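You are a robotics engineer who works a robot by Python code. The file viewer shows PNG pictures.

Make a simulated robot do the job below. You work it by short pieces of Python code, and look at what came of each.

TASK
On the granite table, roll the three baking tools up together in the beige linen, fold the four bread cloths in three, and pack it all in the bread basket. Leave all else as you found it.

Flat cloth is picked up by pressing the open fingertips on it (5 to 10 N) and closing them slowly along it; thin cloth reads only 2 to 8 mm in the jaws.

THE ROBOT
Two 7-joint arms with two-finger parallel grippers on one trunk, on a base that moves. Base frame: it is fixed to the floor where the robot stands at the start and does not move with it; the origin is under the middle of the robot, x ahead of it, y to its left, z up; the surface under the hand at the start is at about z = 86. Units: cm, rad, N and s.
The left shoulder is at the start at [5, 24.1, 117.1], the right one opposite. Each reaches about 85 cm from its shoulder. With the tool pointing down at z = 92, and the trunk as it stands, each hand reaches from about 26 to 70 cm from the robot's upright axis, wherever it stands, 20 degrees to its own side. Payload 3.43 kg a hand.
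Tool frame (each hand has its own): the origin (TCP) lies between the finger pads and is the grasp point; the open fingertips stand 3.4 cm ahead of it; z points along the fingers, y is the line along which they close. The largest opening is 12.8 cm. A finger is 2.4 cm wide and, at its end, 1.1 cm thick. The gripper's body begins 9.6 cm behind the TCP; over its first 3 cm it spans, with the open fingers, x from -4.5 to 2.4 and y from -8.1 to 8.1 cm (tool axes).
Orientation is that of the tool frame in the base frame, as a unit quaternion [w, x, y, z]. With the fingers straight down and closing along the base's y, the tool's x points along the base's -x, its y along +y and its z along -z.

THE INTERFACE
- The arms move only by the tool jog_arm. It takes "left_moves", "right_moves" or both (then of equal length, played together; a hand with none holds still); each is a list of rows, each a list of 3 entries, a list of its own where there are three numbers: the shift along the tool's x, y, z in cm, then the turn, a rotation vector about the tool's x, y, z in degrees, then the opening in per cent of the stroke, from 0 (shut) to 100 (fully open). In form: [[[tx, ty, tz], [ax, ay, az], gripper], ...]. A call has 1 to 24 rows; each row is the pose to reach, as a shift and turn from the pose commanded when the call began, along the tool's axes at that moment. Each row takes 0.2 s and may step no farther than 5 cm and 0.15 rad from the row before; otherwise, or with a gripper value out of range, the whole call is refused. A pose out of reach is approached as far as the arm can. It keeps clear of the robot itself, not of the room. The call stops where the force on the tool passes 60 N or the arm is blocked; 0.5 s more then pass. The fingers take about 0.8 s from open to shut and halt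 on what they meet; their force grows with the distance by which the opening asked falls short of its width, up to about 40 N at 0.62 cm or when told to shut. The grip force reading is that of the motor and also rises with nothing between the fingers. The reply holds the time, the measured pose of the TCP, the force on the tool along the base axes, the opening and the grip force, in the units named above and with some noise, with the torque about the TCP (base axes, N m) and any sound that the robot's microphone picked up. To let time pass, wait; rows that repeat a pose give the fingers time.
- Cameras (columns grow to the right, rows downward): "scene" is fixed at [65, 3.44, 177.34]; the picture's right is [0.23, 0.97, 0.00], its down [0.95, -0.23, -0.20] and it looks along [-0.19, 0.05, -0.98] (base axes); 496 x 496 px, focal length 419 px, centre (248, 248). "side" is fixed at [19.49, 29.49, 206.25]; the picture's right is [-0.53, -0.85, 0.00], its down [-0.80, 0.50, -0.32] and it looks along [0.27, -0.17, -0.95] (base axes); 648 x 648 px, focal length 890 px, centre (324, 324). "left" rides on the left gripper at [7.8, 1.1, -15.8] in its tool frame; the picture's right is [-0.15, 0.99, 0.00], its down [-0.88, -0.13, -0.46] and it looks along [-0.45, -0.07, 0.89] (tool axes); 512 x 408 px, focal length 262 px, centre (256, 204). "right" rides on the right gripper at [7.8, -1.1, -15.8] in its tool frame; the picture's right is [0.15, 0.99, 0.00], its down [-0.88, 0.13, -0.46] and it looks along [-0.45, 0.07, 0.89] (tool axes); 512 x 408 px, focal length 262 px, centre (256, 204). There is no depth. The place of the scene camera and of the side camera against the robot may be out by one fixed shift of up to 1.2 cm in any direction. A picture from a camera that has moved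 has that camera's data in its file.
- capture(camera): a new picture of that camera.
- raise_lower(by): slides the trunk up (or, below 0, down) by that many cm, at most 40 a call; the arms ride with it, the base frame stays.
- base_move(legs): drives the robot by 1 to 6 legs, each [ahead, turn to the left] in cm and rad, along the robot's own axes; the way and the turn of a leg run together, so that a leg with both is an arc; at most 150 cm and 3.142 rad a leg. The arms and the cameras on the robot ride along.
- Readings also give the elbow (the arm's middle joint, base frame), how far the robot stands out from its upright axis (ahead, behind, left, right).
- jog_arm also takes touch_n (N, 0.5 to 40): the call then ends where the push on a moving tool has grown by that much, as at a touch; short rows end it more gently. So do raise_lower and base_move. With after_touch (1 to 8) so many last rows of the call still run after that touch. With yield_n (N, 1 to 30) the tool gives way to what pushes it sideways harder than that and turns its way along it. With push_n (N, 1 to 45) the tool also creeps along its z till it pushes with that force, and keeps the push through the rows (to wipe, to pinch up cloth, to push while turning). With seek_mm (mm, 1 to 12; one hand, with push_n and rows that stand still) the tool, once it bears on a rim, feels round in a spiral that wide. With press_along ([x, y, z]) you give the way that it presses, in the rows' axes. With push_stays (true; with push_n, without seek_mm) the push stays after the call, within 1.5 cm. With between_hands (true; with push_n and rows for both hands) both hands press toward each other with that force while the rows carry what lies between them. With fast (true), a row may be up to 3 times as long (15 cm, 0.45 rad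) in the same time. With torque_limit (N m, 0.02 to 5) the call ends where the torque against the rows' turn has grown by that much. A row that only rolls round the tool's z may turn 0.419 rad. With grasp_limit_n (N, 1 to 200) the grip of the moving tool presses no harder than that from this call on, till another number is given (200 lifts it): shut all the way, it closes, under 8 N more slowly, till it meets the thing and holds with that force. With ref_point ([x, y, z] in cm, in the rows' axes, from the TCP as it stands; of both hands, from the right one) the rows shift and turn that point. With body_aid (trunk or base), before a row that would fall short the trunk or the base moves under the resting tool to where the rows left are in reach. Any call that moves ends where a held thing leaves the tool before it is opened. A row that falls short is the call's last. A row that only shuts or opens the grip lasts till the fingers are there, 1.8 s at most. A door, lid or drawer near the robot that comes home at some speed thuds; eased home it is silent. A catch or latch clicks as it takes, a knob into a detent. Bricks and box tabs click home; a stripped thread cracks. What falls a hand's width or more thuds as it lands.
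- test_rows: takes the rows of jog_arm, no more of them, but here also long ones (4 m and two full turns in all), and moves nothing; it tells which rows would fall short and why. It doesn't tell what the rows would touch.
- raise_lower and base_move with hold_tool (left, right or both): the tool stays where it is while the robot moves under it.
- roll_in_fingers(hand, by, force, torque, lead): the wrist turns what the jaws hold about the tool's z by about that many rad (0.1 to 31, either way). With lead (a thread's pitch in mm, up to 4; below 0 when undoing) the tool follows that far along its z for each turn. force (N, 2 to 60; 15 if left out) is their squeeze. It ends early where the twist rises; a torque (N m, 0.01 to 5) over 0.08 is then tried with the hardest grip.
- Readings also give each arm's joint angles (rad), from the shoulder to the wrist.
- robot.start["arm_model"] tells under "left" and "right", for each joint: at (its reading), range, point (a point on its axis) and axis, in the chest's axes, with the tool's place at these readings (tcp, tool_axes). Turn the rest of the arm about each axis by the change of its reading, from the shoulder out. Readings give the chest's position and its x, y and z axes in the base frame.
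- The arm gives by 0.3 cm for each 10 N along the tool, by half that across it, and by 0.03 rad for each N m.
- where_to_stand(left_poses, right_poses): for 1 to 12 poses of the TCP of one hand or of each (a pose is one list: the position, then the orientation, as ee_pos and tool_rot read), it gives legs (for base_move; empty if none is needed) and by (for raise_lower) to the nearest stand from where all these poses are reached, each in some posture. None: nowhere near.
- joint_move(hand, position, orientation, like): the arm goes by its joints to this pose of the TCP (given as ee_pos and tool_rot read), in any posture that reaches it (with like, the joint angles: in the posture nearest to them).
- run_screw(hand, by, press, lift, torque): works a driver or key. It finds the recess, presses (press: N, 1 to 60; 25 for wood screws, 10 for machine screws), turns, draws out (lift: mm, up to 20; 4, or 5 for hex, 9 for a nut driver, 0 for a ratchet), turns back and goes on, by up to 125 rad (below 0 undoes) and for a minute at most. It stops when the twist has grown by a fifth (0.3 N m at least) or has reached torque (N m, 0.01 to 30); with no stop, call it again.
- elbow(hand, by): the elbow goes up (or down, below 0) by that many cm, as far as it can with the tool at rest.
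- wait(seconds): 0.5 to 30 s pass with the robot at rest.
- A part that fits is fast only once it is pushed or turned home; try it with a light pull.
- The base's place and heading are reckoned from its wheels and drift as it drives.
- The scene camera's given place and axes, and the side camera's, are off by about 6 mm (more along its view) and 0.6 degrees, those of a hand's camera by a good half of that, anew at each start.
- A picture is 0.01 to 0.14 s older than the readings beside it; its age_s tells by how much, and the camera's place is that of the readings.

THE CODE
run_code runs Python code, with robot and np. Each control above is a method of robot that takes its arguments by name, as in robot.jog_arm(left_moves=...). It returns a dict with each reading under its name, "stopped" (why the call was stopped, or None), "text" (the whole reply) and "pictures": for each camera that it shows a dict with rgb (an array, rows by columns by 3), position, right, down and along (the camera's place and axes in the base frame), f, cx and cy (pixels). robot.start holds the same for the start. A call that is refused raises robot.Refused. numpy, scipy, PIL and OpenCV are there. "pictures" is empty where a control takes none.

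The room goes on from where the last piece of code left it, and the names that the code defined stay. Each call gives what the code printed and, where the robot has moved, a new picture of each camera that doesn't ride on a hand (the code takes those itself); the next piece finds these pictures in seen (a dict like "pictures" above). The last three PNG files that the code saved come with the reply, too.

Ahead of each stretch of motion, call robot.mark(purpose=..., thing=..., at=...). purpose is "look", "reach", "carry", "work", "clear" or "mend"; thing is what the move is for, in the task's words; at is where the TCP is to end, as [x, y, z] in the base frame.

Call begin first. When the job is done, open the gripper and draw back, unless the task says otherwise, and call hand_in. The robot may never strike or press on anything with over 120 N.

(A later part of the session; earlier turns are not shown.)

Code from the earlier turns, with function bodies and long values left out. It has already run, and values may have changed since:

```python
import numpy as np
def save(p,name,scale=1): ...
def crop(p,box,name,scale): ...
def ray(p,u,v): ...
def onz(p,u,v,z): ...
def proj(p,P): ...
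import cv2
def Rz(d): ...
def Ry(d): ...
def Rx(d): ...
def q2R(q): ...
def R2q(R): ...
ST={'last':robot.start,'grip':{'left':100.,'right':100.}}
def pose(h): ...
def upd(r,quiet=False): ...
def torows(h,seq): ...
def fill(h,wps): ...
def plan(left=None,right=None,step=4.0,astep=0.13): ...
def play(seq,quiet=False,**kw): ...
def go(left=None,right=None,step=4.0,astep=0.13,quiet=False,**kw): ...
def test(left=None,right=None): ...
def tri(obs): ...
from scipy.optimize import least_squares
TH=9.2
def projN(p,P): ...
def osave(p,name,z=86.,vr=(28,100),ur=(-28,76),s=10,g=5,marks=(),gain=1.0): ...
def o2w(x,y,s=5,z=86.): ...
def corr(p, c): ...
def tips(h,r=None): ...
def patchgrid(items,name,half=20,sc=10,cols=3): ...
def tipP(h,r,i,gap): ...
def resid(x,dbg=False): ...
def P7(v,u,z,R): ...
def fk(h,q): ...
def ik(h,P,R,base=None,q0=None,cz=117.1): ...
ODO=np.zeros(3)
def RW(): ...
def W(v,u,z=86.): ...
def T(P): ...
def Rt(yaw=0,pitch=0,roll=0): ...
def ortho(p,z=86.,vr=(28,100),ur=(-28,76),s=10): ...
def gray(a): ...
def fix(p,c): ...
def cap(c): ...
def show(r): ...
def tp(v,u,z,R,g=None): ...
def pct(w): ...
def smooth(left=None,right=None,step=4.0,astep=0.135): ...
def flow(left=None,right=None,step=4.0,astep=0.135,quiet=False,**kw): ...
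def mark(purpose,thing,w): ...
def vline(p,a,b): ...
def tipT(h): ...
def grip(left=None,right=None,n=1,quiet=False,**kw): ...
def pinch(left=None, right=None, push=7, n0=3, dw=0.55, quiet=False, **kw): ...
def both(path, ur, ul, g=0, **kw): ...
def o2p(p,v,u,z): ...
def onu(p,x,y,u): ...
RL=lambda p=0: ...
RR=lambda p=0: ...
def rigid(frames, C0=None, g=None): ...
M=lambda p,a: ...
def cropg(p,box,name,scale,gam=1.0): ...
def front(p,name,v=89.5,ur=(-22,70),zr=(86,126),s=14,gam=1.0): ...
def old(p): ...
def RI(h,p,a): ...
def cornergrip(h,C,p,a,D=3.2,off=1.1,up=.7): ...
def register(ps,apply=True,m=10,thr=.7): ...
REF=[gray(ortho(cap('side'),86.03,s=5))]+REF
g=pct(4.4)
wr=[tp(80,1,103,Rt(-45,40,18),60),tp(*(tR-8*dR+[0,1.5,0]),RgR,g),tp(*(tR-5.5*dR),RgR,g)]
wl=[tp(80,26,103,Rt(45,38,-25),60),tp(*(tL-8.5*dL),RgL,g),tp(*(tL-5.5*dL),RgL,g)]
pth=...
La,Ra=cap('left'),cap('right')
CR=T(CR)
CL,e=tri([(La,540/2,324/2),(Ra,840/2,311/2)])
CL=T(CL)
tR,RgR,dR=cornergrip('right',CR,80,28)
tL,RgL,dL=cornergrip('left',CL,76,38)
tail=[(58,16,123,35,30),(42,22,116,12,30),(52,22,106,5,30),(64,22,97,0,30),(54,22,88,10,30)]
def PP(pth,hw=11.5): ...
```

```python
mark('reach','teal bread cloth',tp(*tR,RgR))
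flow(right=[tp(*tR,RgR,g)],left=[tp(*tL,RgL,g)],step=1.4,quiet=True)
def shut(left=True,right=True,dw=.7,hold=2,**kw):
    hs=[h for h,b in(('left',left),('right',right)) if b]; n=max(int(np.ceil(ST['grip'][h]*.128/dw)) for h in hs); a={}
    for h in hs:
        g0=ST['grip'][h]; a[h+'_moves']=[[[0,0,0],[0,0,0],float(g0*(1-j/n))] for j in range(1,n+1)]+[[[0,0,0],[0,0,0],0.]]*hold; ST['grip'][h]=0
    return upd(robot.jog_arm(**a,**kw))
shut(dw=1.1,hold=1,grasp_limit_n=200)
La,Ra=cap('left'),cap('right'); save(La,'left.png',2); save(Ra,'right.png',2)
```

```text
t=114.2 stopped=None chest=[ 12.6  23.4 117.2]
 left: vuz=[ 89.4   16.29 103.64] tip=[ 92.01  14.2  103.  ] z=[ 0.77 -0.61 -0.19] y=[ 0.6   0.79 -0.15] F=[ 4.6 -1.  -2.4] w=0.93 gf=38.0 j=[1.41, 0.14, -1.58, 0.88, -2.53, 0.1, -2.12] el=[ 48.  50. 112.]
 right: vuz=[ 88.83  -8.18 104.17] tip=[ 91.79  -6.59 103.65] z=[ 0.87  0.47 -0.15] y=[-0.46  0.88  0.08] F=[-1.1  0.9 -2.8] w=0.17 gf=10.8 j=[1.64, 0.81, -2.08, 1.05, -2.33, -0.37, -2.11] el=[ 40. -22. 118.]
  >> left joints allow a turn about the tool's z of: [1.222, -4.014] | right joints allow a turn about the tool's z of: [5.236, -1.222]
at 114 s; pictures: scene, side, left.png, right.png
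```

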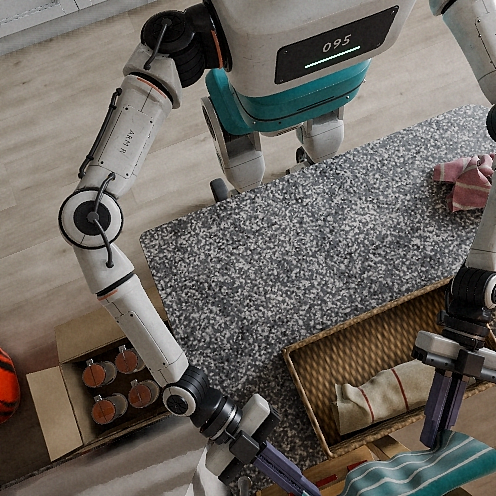

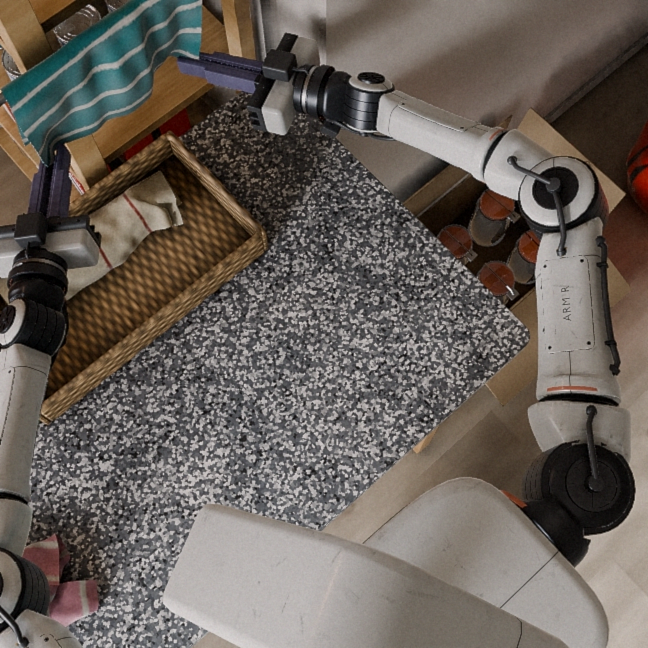

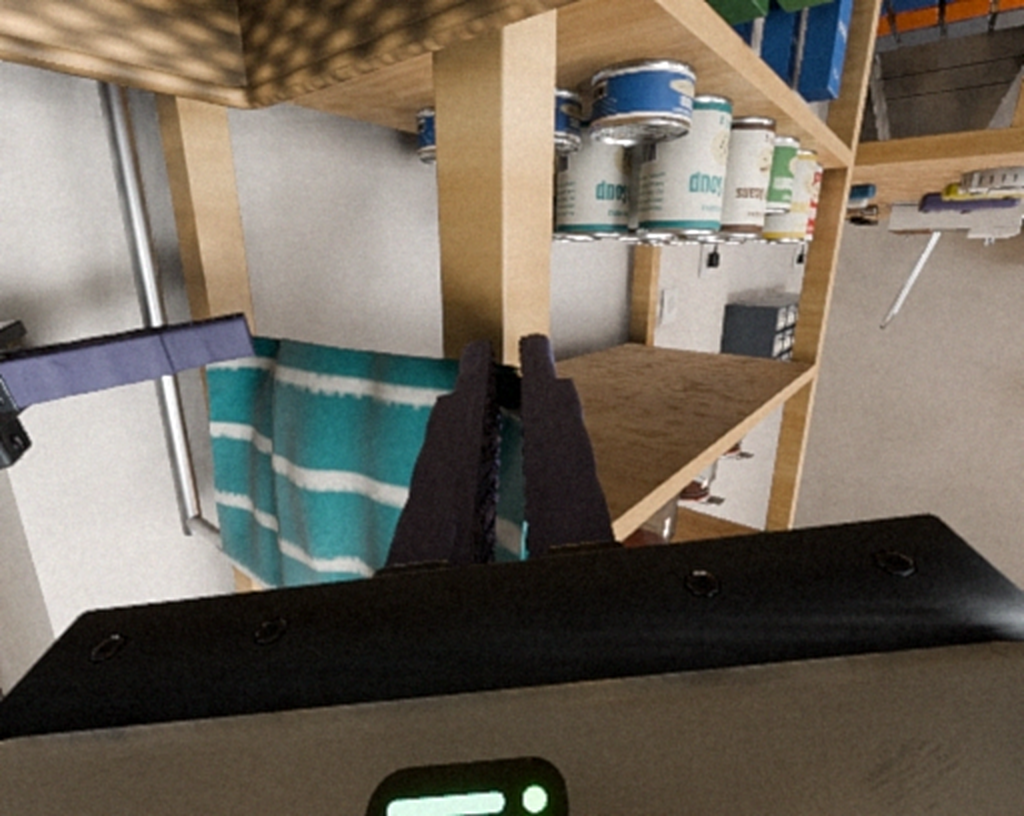

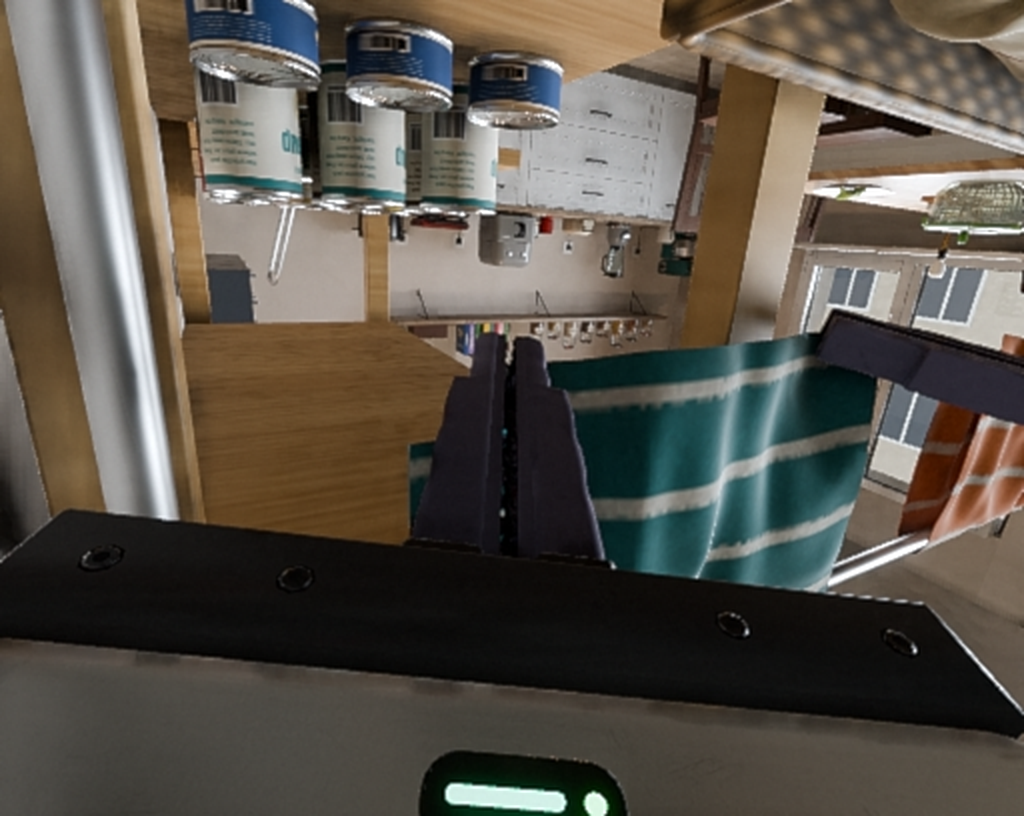

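```python
head=[(86,5,108,65,15),(78,10,116,50,15),(70,13,122,42,22)]
P=PP(head[:2],10.5); test(**PP(head+tail,10.5))
mark('carry','teal bread cloth',P['right'][-1])
flow(**P,step=3)
La,Ra=cap('left'),cap('right'); save(La,'left.png',2); save(Ra,'right.png',2)
```

```text
every row is in reach
t=116.3 stopped=None chest=[ 12.6  23.4 117. ]
 left: vuz=[ 75.52  21.3  118.19] tip=[ 78.03  20.42 116.08] z=[ 0.74 -0.26 -0.62] y=[ 0.2   0.97 -0.16] F=[ 3.3 -1.7 -1.9] w=0.9 gf=37.5 j=[1.64, 0.23, -1.15, 1.48, -2.23, 1.42, -2.1] el=[ 48.  53. 120.]
 right: vuz=[ 75.46  -1.53 118.08] tip=[ 77.99  -0.64 115.99] z=[ 0.74  0.26 -0.62] y=[-0.2   0.96  0.17] F=[-1.  -1.5 -0.2] w=0.17 gf=10.9 j=[2.36, 0.9, -2.15, 1.67, -1.45, 0.75, -2.49] el=[ 33. -24. 131.]
  >> left joints allow a turn about the tool's z of: [1.047, -5.585] | right joints allow a turn about the tool's z of: [5.585, -0.524]
at 117 s; pictures: scene, side, left.png, right.png
```

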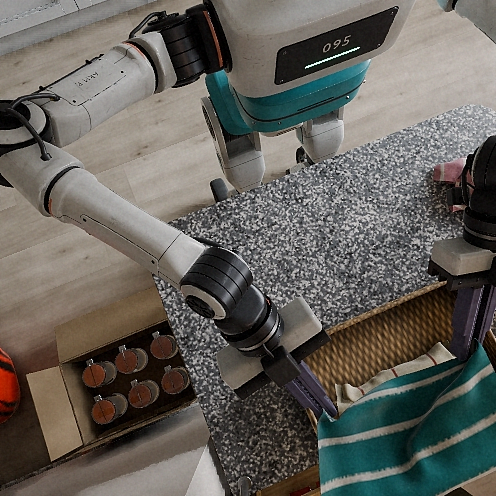

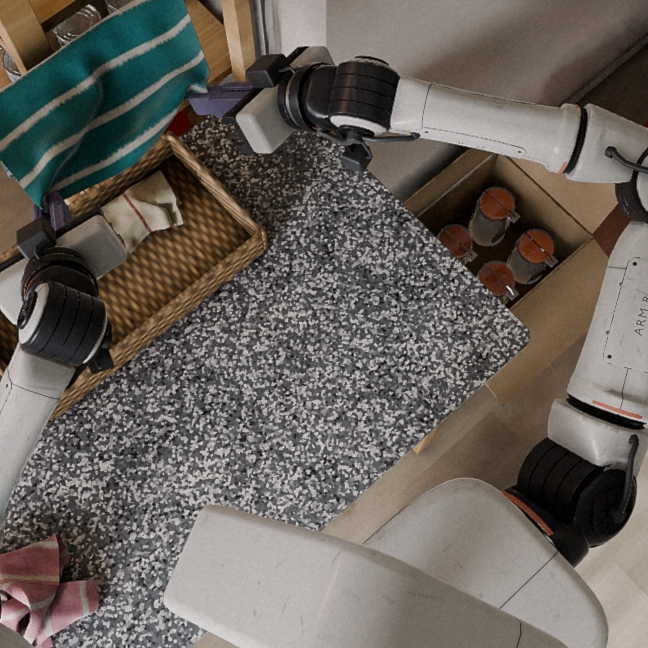

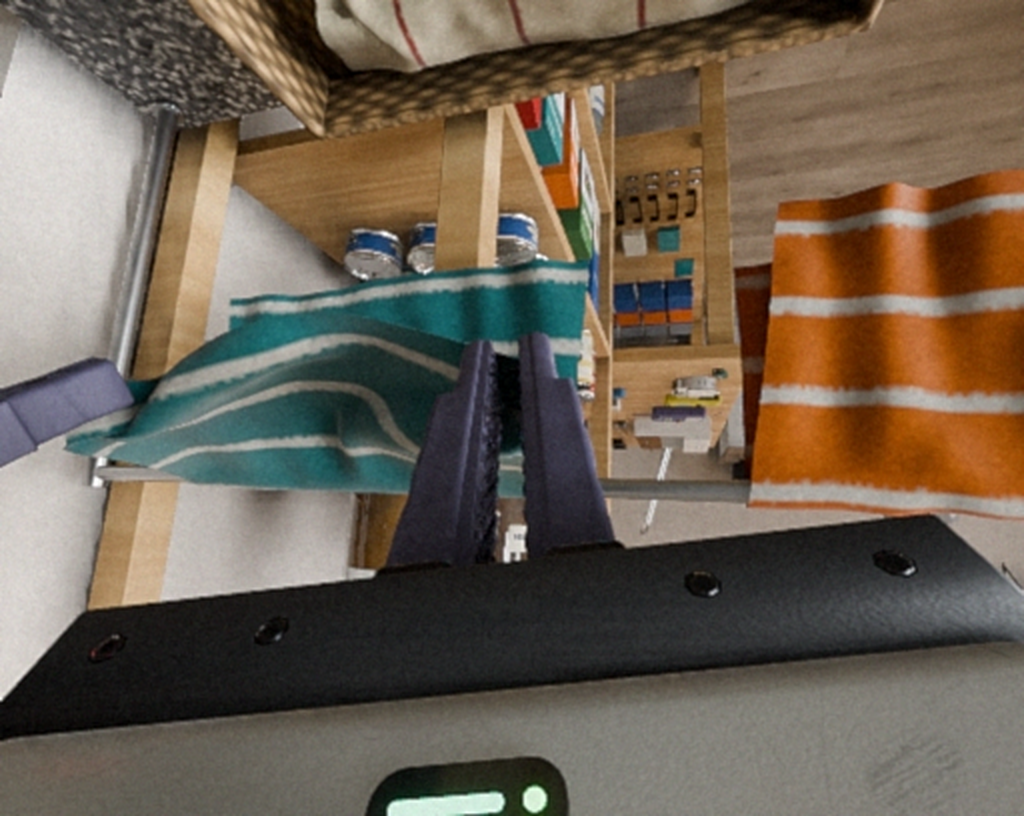

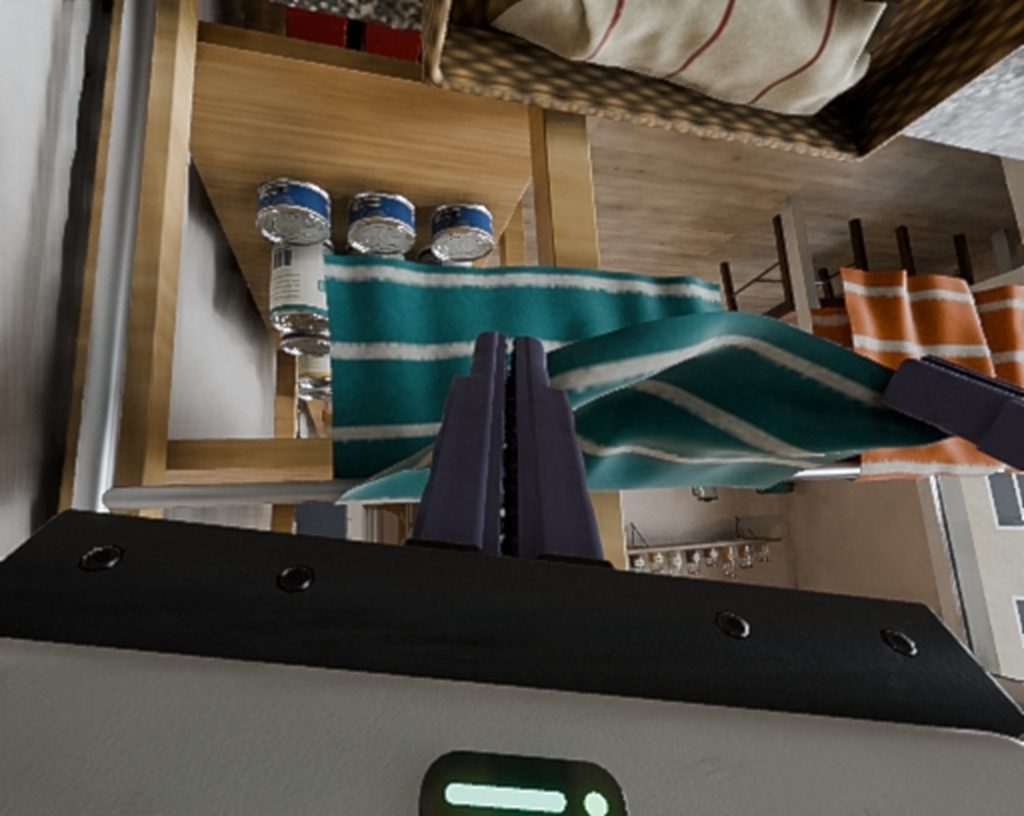

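```python
pth=[(70,12,122,42,22),(58,16,124,35,28),(45,20,120,18,30)]
P=PP(pth,11.5); test(**PP(pth+[(42,20,116,12,30),(52,20,106,5,30),(64,20,97,0,30),(54,20,88,10,30)],11.5))
mark('carry','teal bread cloth',P['right'][-1])
flow(**P,step=[3,2.8,2.5])
La,Ra=cap('left'),cap('right'); save(La,'left.png',2); save(Ra,'right.png',2)
```

```text
every row is in reach
t=120.4 stopped=None chest=[ 12.6  23.4 117.1]
 left: vuz=[ 44.05  33.23 122.96] tip=[ 44.95  31.52 120.17] z=[ 0.26 -0.5  -0.82] y=[ 0.15  0.86 -0.48] F=[ 2.3 -1.5 -1.2] w=0.93 gf=38.6 j=[1.74, 0.75, -0.7, 2.15, -1.14, 1.74, -1.62] el=[ 41.  68. 122.]
 right: vuz=[ 44.05   6.74 122.93] tip=[ 44.95   8.43 120.12] z=[ 0.26  0.5  -0.83] y=[-0.15  0.87  0.47] F=[ 0.4 -3.  -0.8] w=0.17 gf=11.2 j=[2.62, 1.17, -1.74, 2.14, -0.78, 1.39, -2.11] el=[ 25. -29. 129.]
  >> left joints allow a turn about the tool's z of: [1.396, -4.887] | right joints allow a turn about the tool's z of: [5.236, -0.873]
at 121 s; pictures: scene, side, left.png, right.png
```

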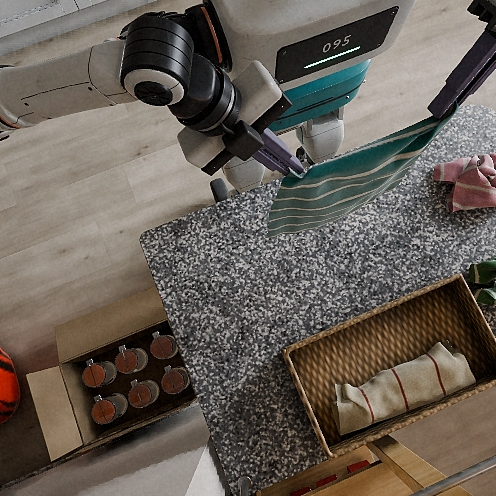

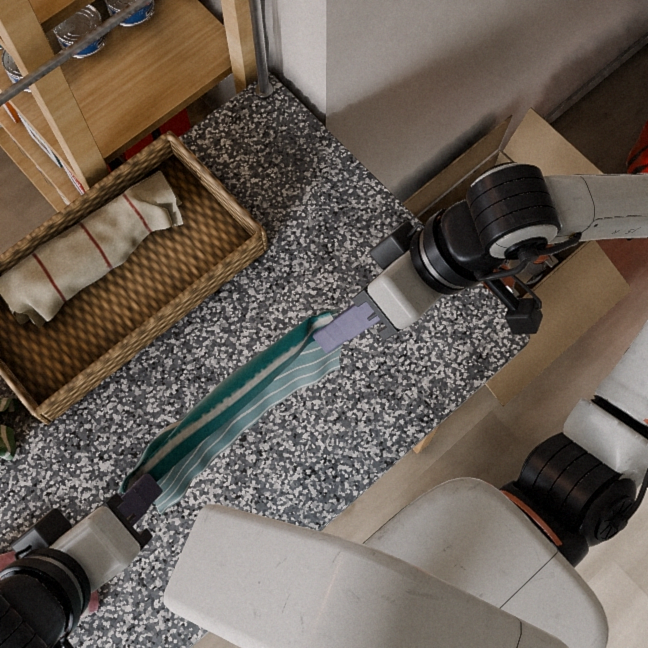

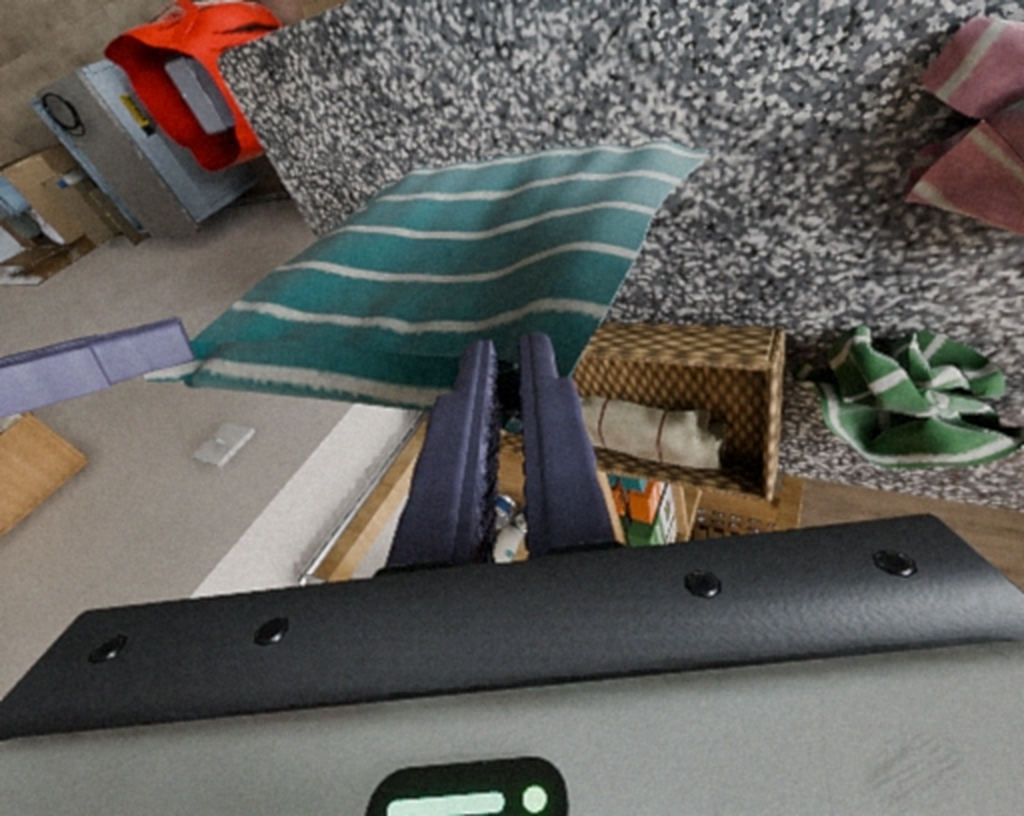

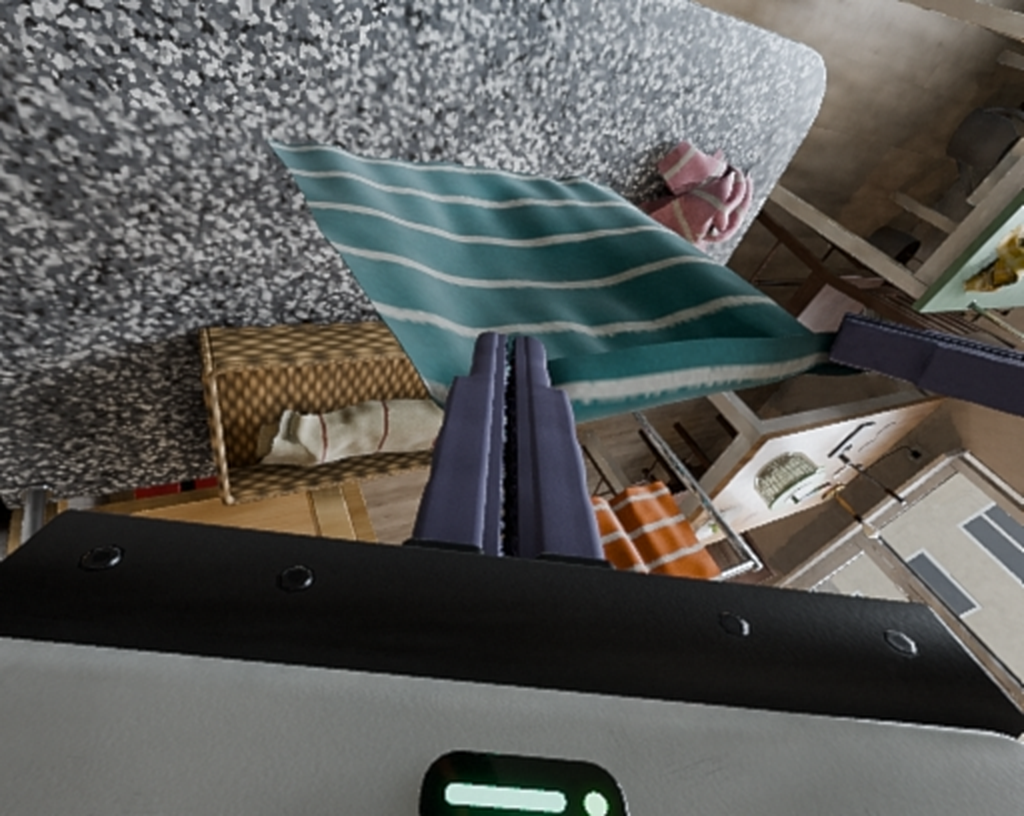

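```python
Dk,Sk=cap('side'),cap('scene')
for n,o in dict(BR=[(Ra,270/2,140/2),(La,412/2,171/2),(Sk,268,237)],BL=[(La,707/2,155/2),(Dk,160,513)],s2R=[(Ra,388/2,310/2),(La,232/2,305/2)],s3R=[(Ra,335/2,246/2),(La,277/2,267/2)],s4R=[(Ra,307/2,204/2),(La,342/2,229/2)],s5R=[(Ra,290/2,172/2),(La,381/2,198/2)]).items():
    X,e=tri(o);print(n,T(X).round(1),e)
crop(Sk,(250,90,470,250),'a.png',5)
```

```text
BR [47.5  4.4 91.6] [array([ 3. , -7.7]), array([-2.1,  2.8]), array([1. , 3.1])]
BL [47.9 33.3 94.2] [array([-0.6, -1. ]), array([-1.2, -0.4])]
s2R [ 46.2   5.3 115. ] [array([0. , 0.4]), array([-0. , -0.2])]
s3R [ 46.4   4.3 109.6] [array([0.1, 0.8]), array([-0.1, -0.5])]
s4R [ 47.6   4.4 102.3] [array([-0.1, -2.4]), array([0.3, 1.6])]
s5R [48.   4.4 96.5] [array([-0.2, -4.9]), array([0.5, 3.3])]
at 123 s; pictures: a.png
```

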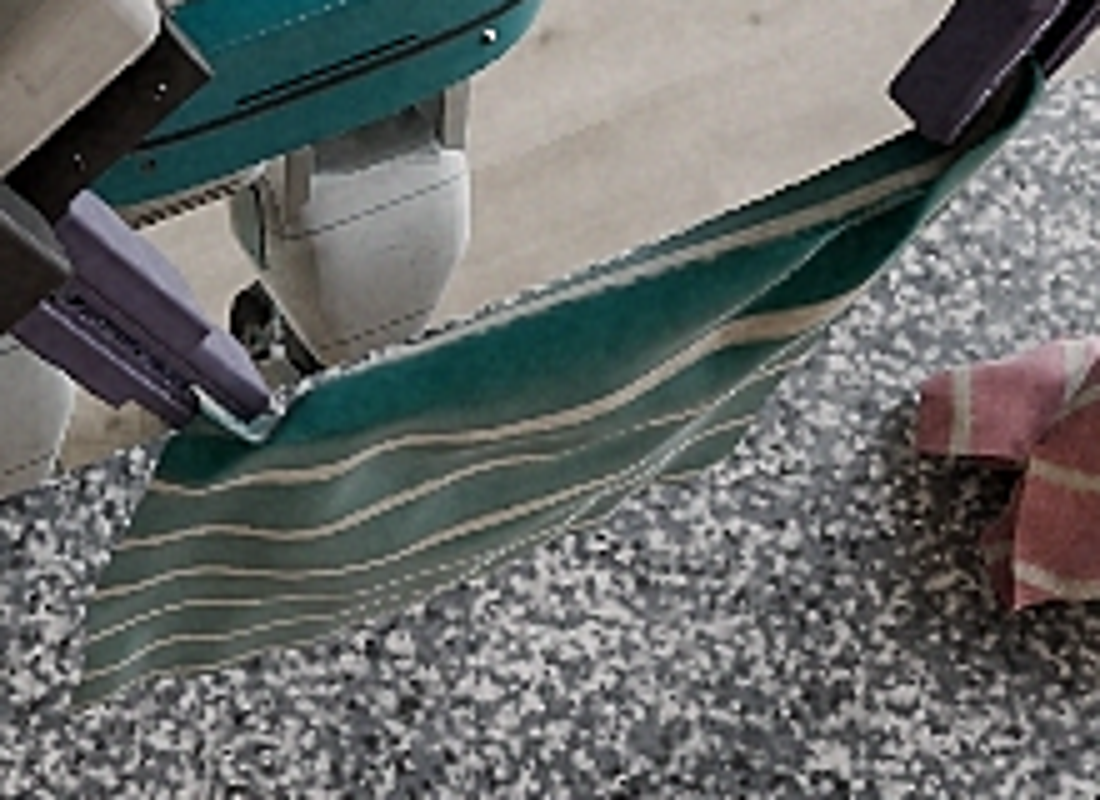

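```python
pth=[(39.5,20.5,117,12,30),(41,20.5,114,11,30),(46,20.5,109.5,9,30),(53,20.5,103.5,5,30),(59.5,20.5,97.5,2,30)]
P=PP(pth,11.7); test(**P)
mark('work','teal bread cloth',P['right'][-1])
flow(**P,step=[1.5,1.5,2,2.2,2.2])
La,Ra=cap('left'),cap('right'); save(La,'left.png',2); save(Ra,'right.png',2)
Dk,Sk=cap('side'),cap('scene'); osave(Dk,'a.png',86.3,s=22,vr=(32,70),ur=(0,42),g=2)
```

```text
every row is in reach
t=127.8 stopped=None chest=[ 12.6  23.4 117. ]
 left: vuz=[ 59.43  33.95 100.36] tip=[59.52 32.27 97.41] z=[ 0.03 -0.49 -0.87] y=[ 0.02  0.87 -0.49] F=[0.9 0.6 1.1] w=0.93 gf=38.7 j=[1.21, 0.73, -0.96, 1.79, -1.5, 1.53, -2.16] el=[ 41.  67. 109.]
 right: vuz=[ 59.43   7.31 100.42] tip=[59.52  9.02 97.48] z=[ 0.03  0.5  -0.86] y=[-0.02  0.86  0.5 ] F=[-0.4 -0.5  0.9] w=0.17 gf=10.9 j=[1.98, 0.92, -1.99, 1.78, -0.95, 1.06, -2.5] el=[ 36. -24. 124.]
  >> left joints allow a turn about the tool's z of: [0.698, -5.236] | right joints allow a turn about the tool's z of: [5.76, -0.524]
at 128 s; pictures: scene, side, left.png, right.png, a.png
```

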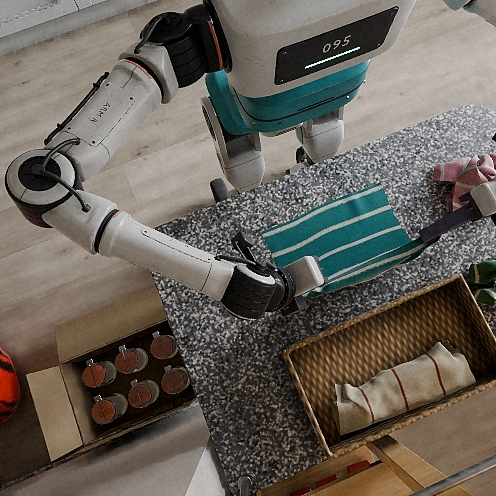

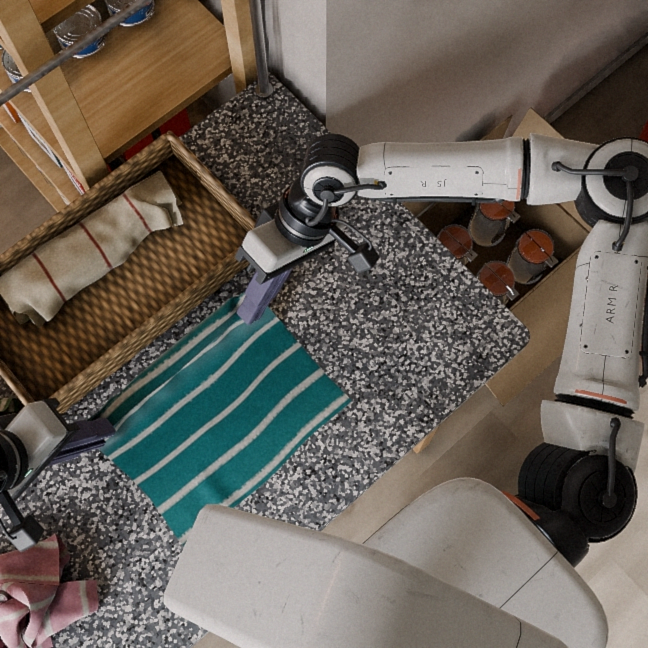

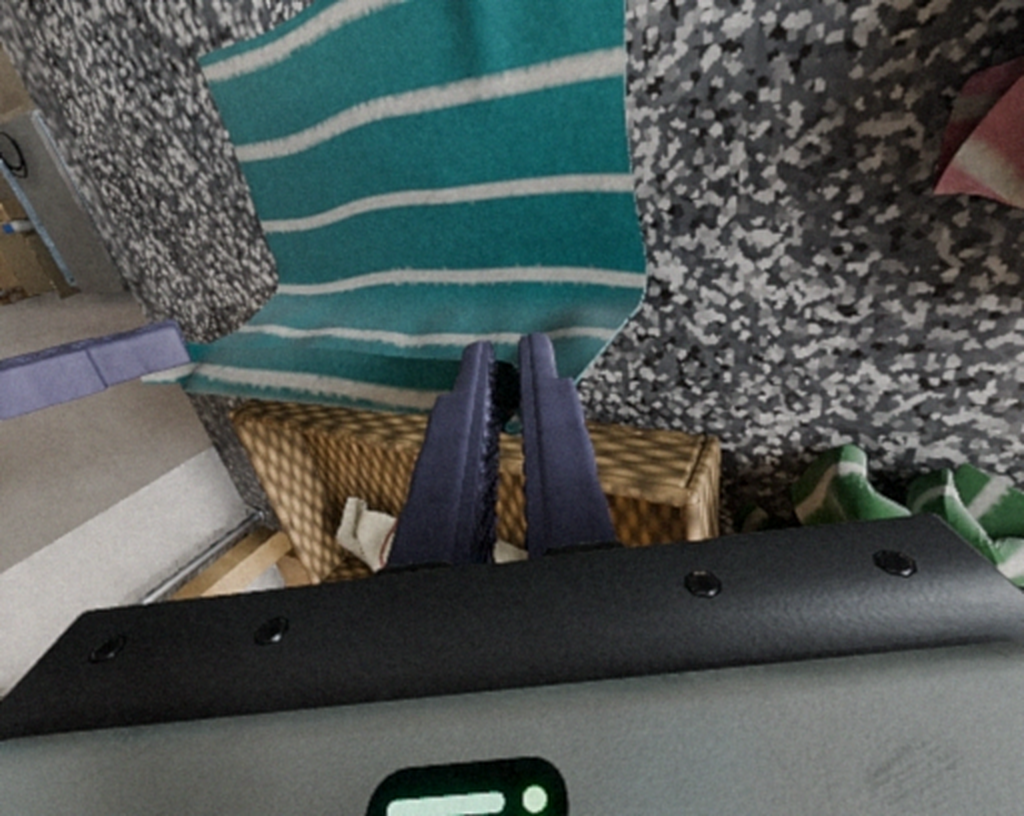

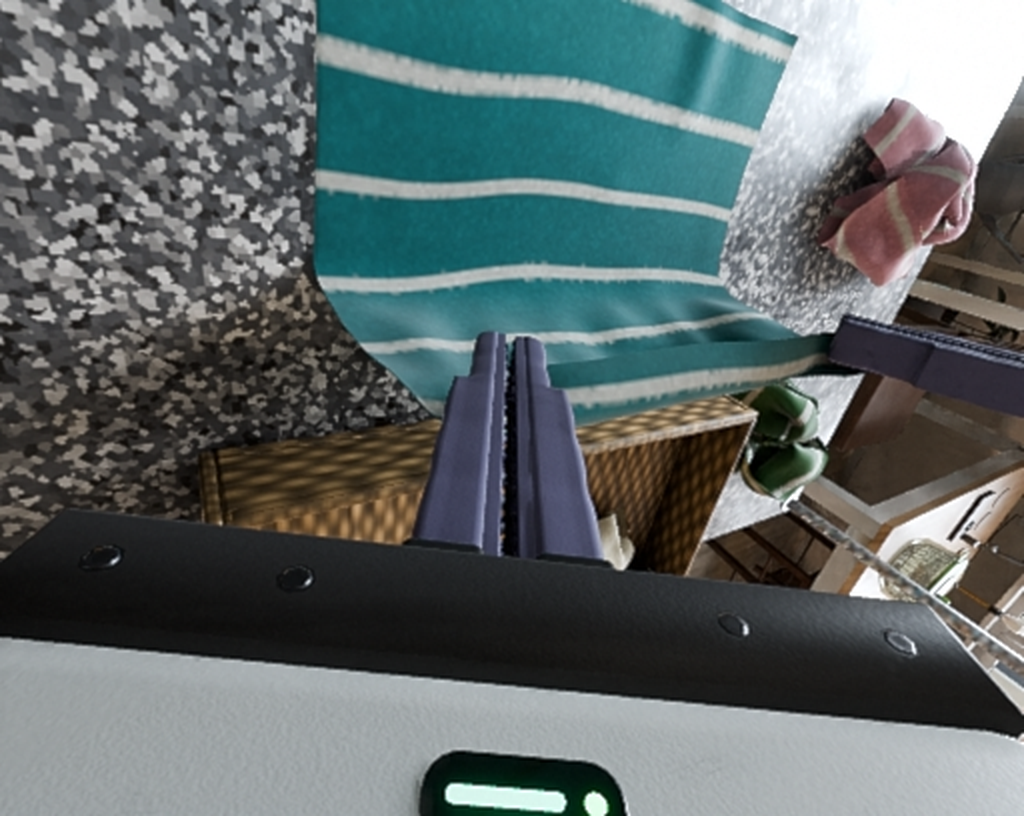

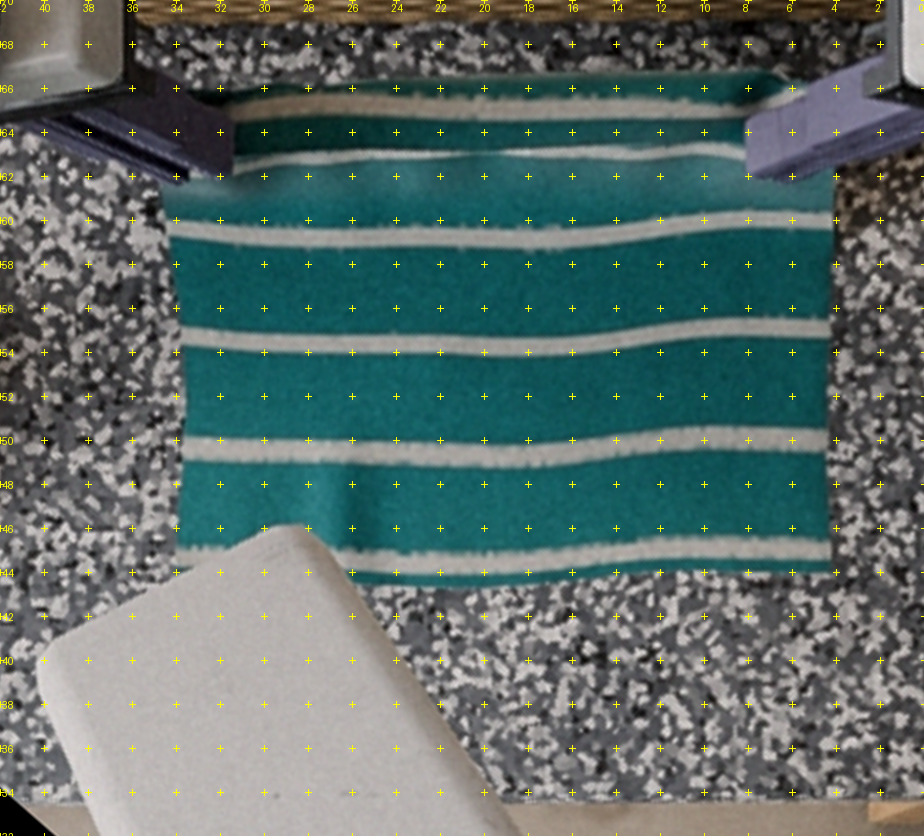

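```python
for n,o in dict(s4R=[(Ra,320/2,283/2),(La,279/2,290/2)],s5R=[(Ra,363/2,348/2),(La,243/2,330/2)],s4L=[(Ra,720/2,279/2),(La,645/2,281/2)],s5L=[(Ra,768/2,315/2),(La,617/2,337/2)]).items():
    X,e=tri(o);print(n,T(X).round(1),e)
um=20
print('mid profile from right cam',[onu(Ra,x/2,y/2,u).tolist() for x,y,u in[(575,270,20),(650,328,20),(715,344,20),(718,372,20),(720,392,20)]])
crop(Dk,(80,270,300,480),'a.png',5); crop(Sk,(270,200,450,310),'b.png',6)
```

```text
s4R [59.8  4.3 86.8] [array([-0., -0.]), array([0., 0.])]
s5R [61.4  5.2 91.5] [array([0. , 0.2]), array([-0. , -0.1])]
s4L [59.5 34.4 86.7] [array([-0. ,  0.5]), array([ 0. , -0.7])]
s5L [60.6 34.5 91.6] [array([-0. ,  0.4]), array([ 0. , -0.6])]
mid profile from right cam [[58.9, 20.0, 86.7], [59.9, 20.0, 94.1], [59.0, 20.0, 98.4], [60.2, 20.0, 99.1], [61.0, 20.0, 99.6]]
at 128 s; pictures: a.png, b.png
```

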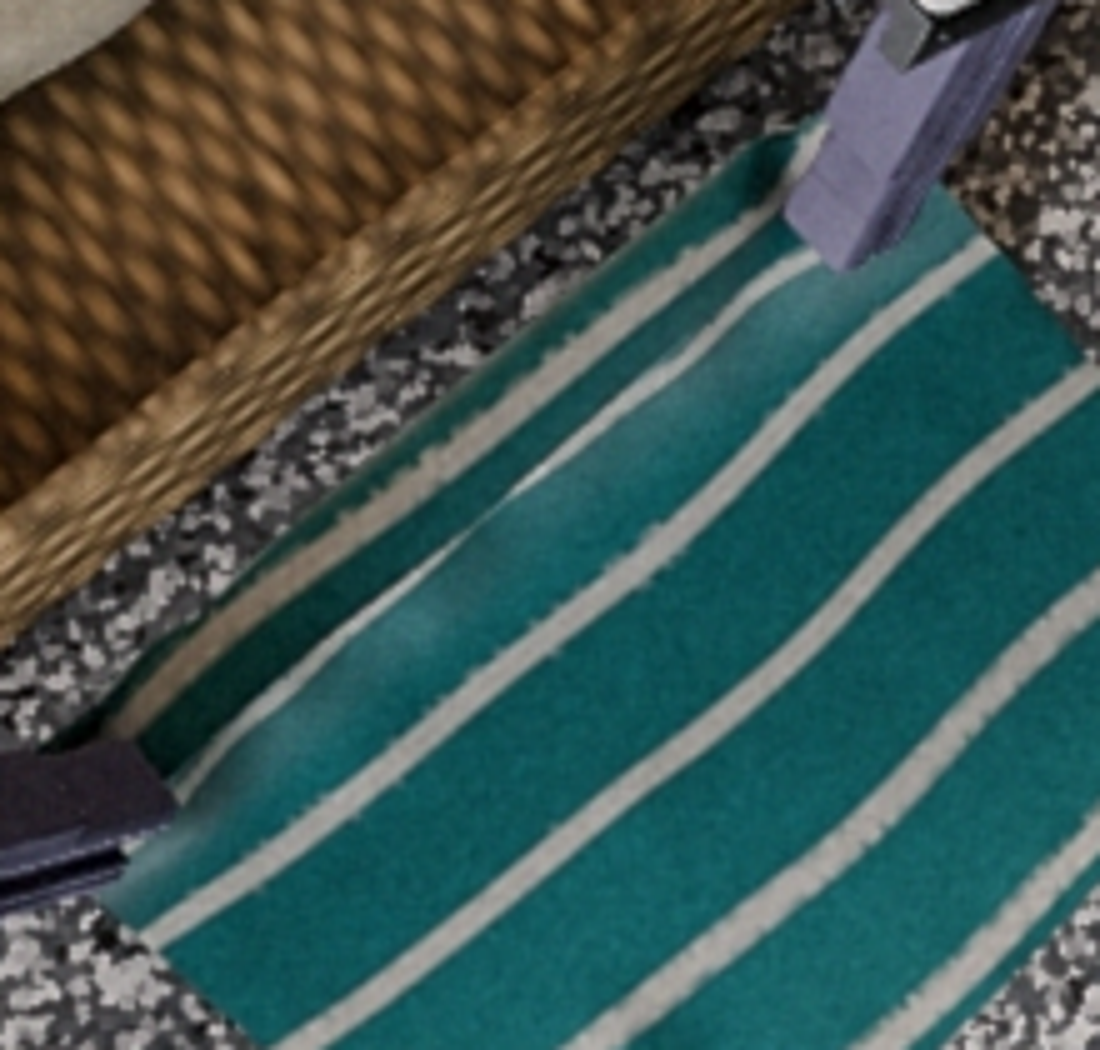

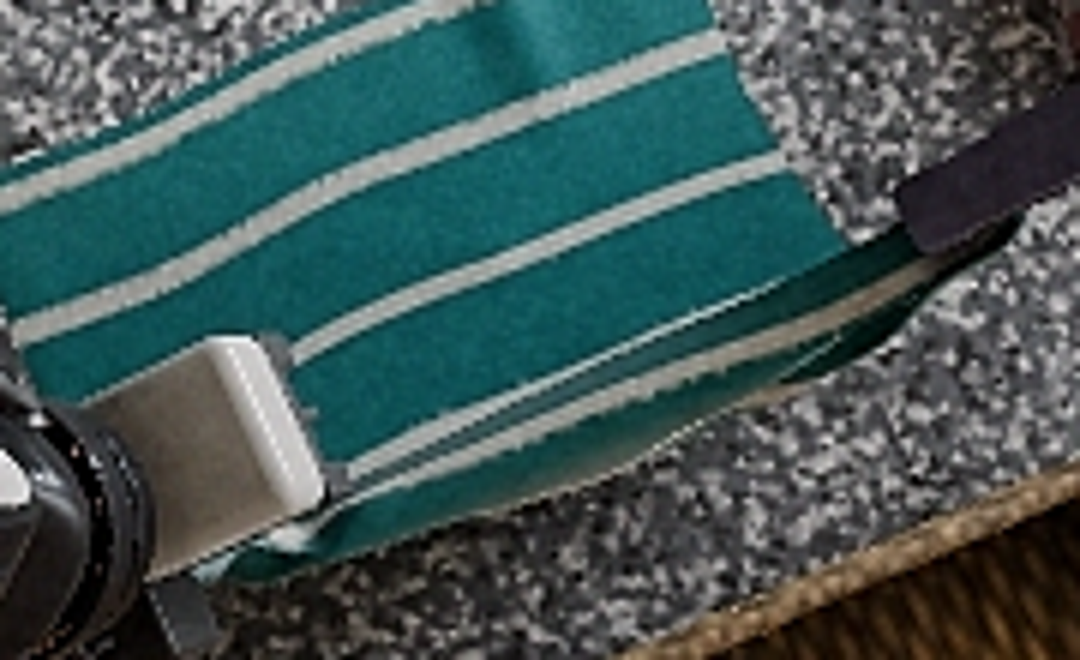

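```python
pth=[(61.5,20,94.5,2,30),(60,19.7,91.5,4,30),(57.3,19.5,89,6,30),(55.6,19.4,87.6,8,30)]
P=PP(pth,11.8)
mark('work','teal bread cloth',P['right'][-1])
flow(**P,step=[1.8,1.6,1.5,1.1])
La,Ra=cap('left'),cap('right'); save(La,'left.png',2); save(Ra,'right.png',2)
Dk,Sk=cap('side'),cap('scene'); osave(Dk,'a.png',87,s=22,vr=(36,70),ur=(0,42),g=2)
```

```text
t=130.6 stopped=None chest=[ 12.6  23.4 117.1]
 left: vuz=[55.16 32.83 90.63] tip=[55.56 31.12 87.72] z=[ 0.12 -0.5  -0.86] y=[ 0.07  0.86 -0.5 ] F=[ 2.8 -1.   0.5] w=0.93 gf=38.2 j=[0.95, 0.84, -1.04, 2.04, -1.76, 1.26, -2.13] el=[ 36.  69. 105.]
 right: vuz=[55.2   5.95 90.57] tip=[55.64  7.65 87.66] z=[ 0.13  0.5  -0.86] y=[-0.06  0.87  0.5 ] F=[1.1 2.1 0. ] w=0.17 gf=11.7 j=[1.86, 1.07, -2.14, 2.03, -1.28, 0.75, -2.42] el=[ 34. -27. 121.]
  >> left joints allow a turn about the tool's z of: [0.873, -5.411] | right joints allow a turn about the tool's z of: [5.585, -0.524]
at 131 s; pictures: scene, side, left.png, right.png, a.png
```

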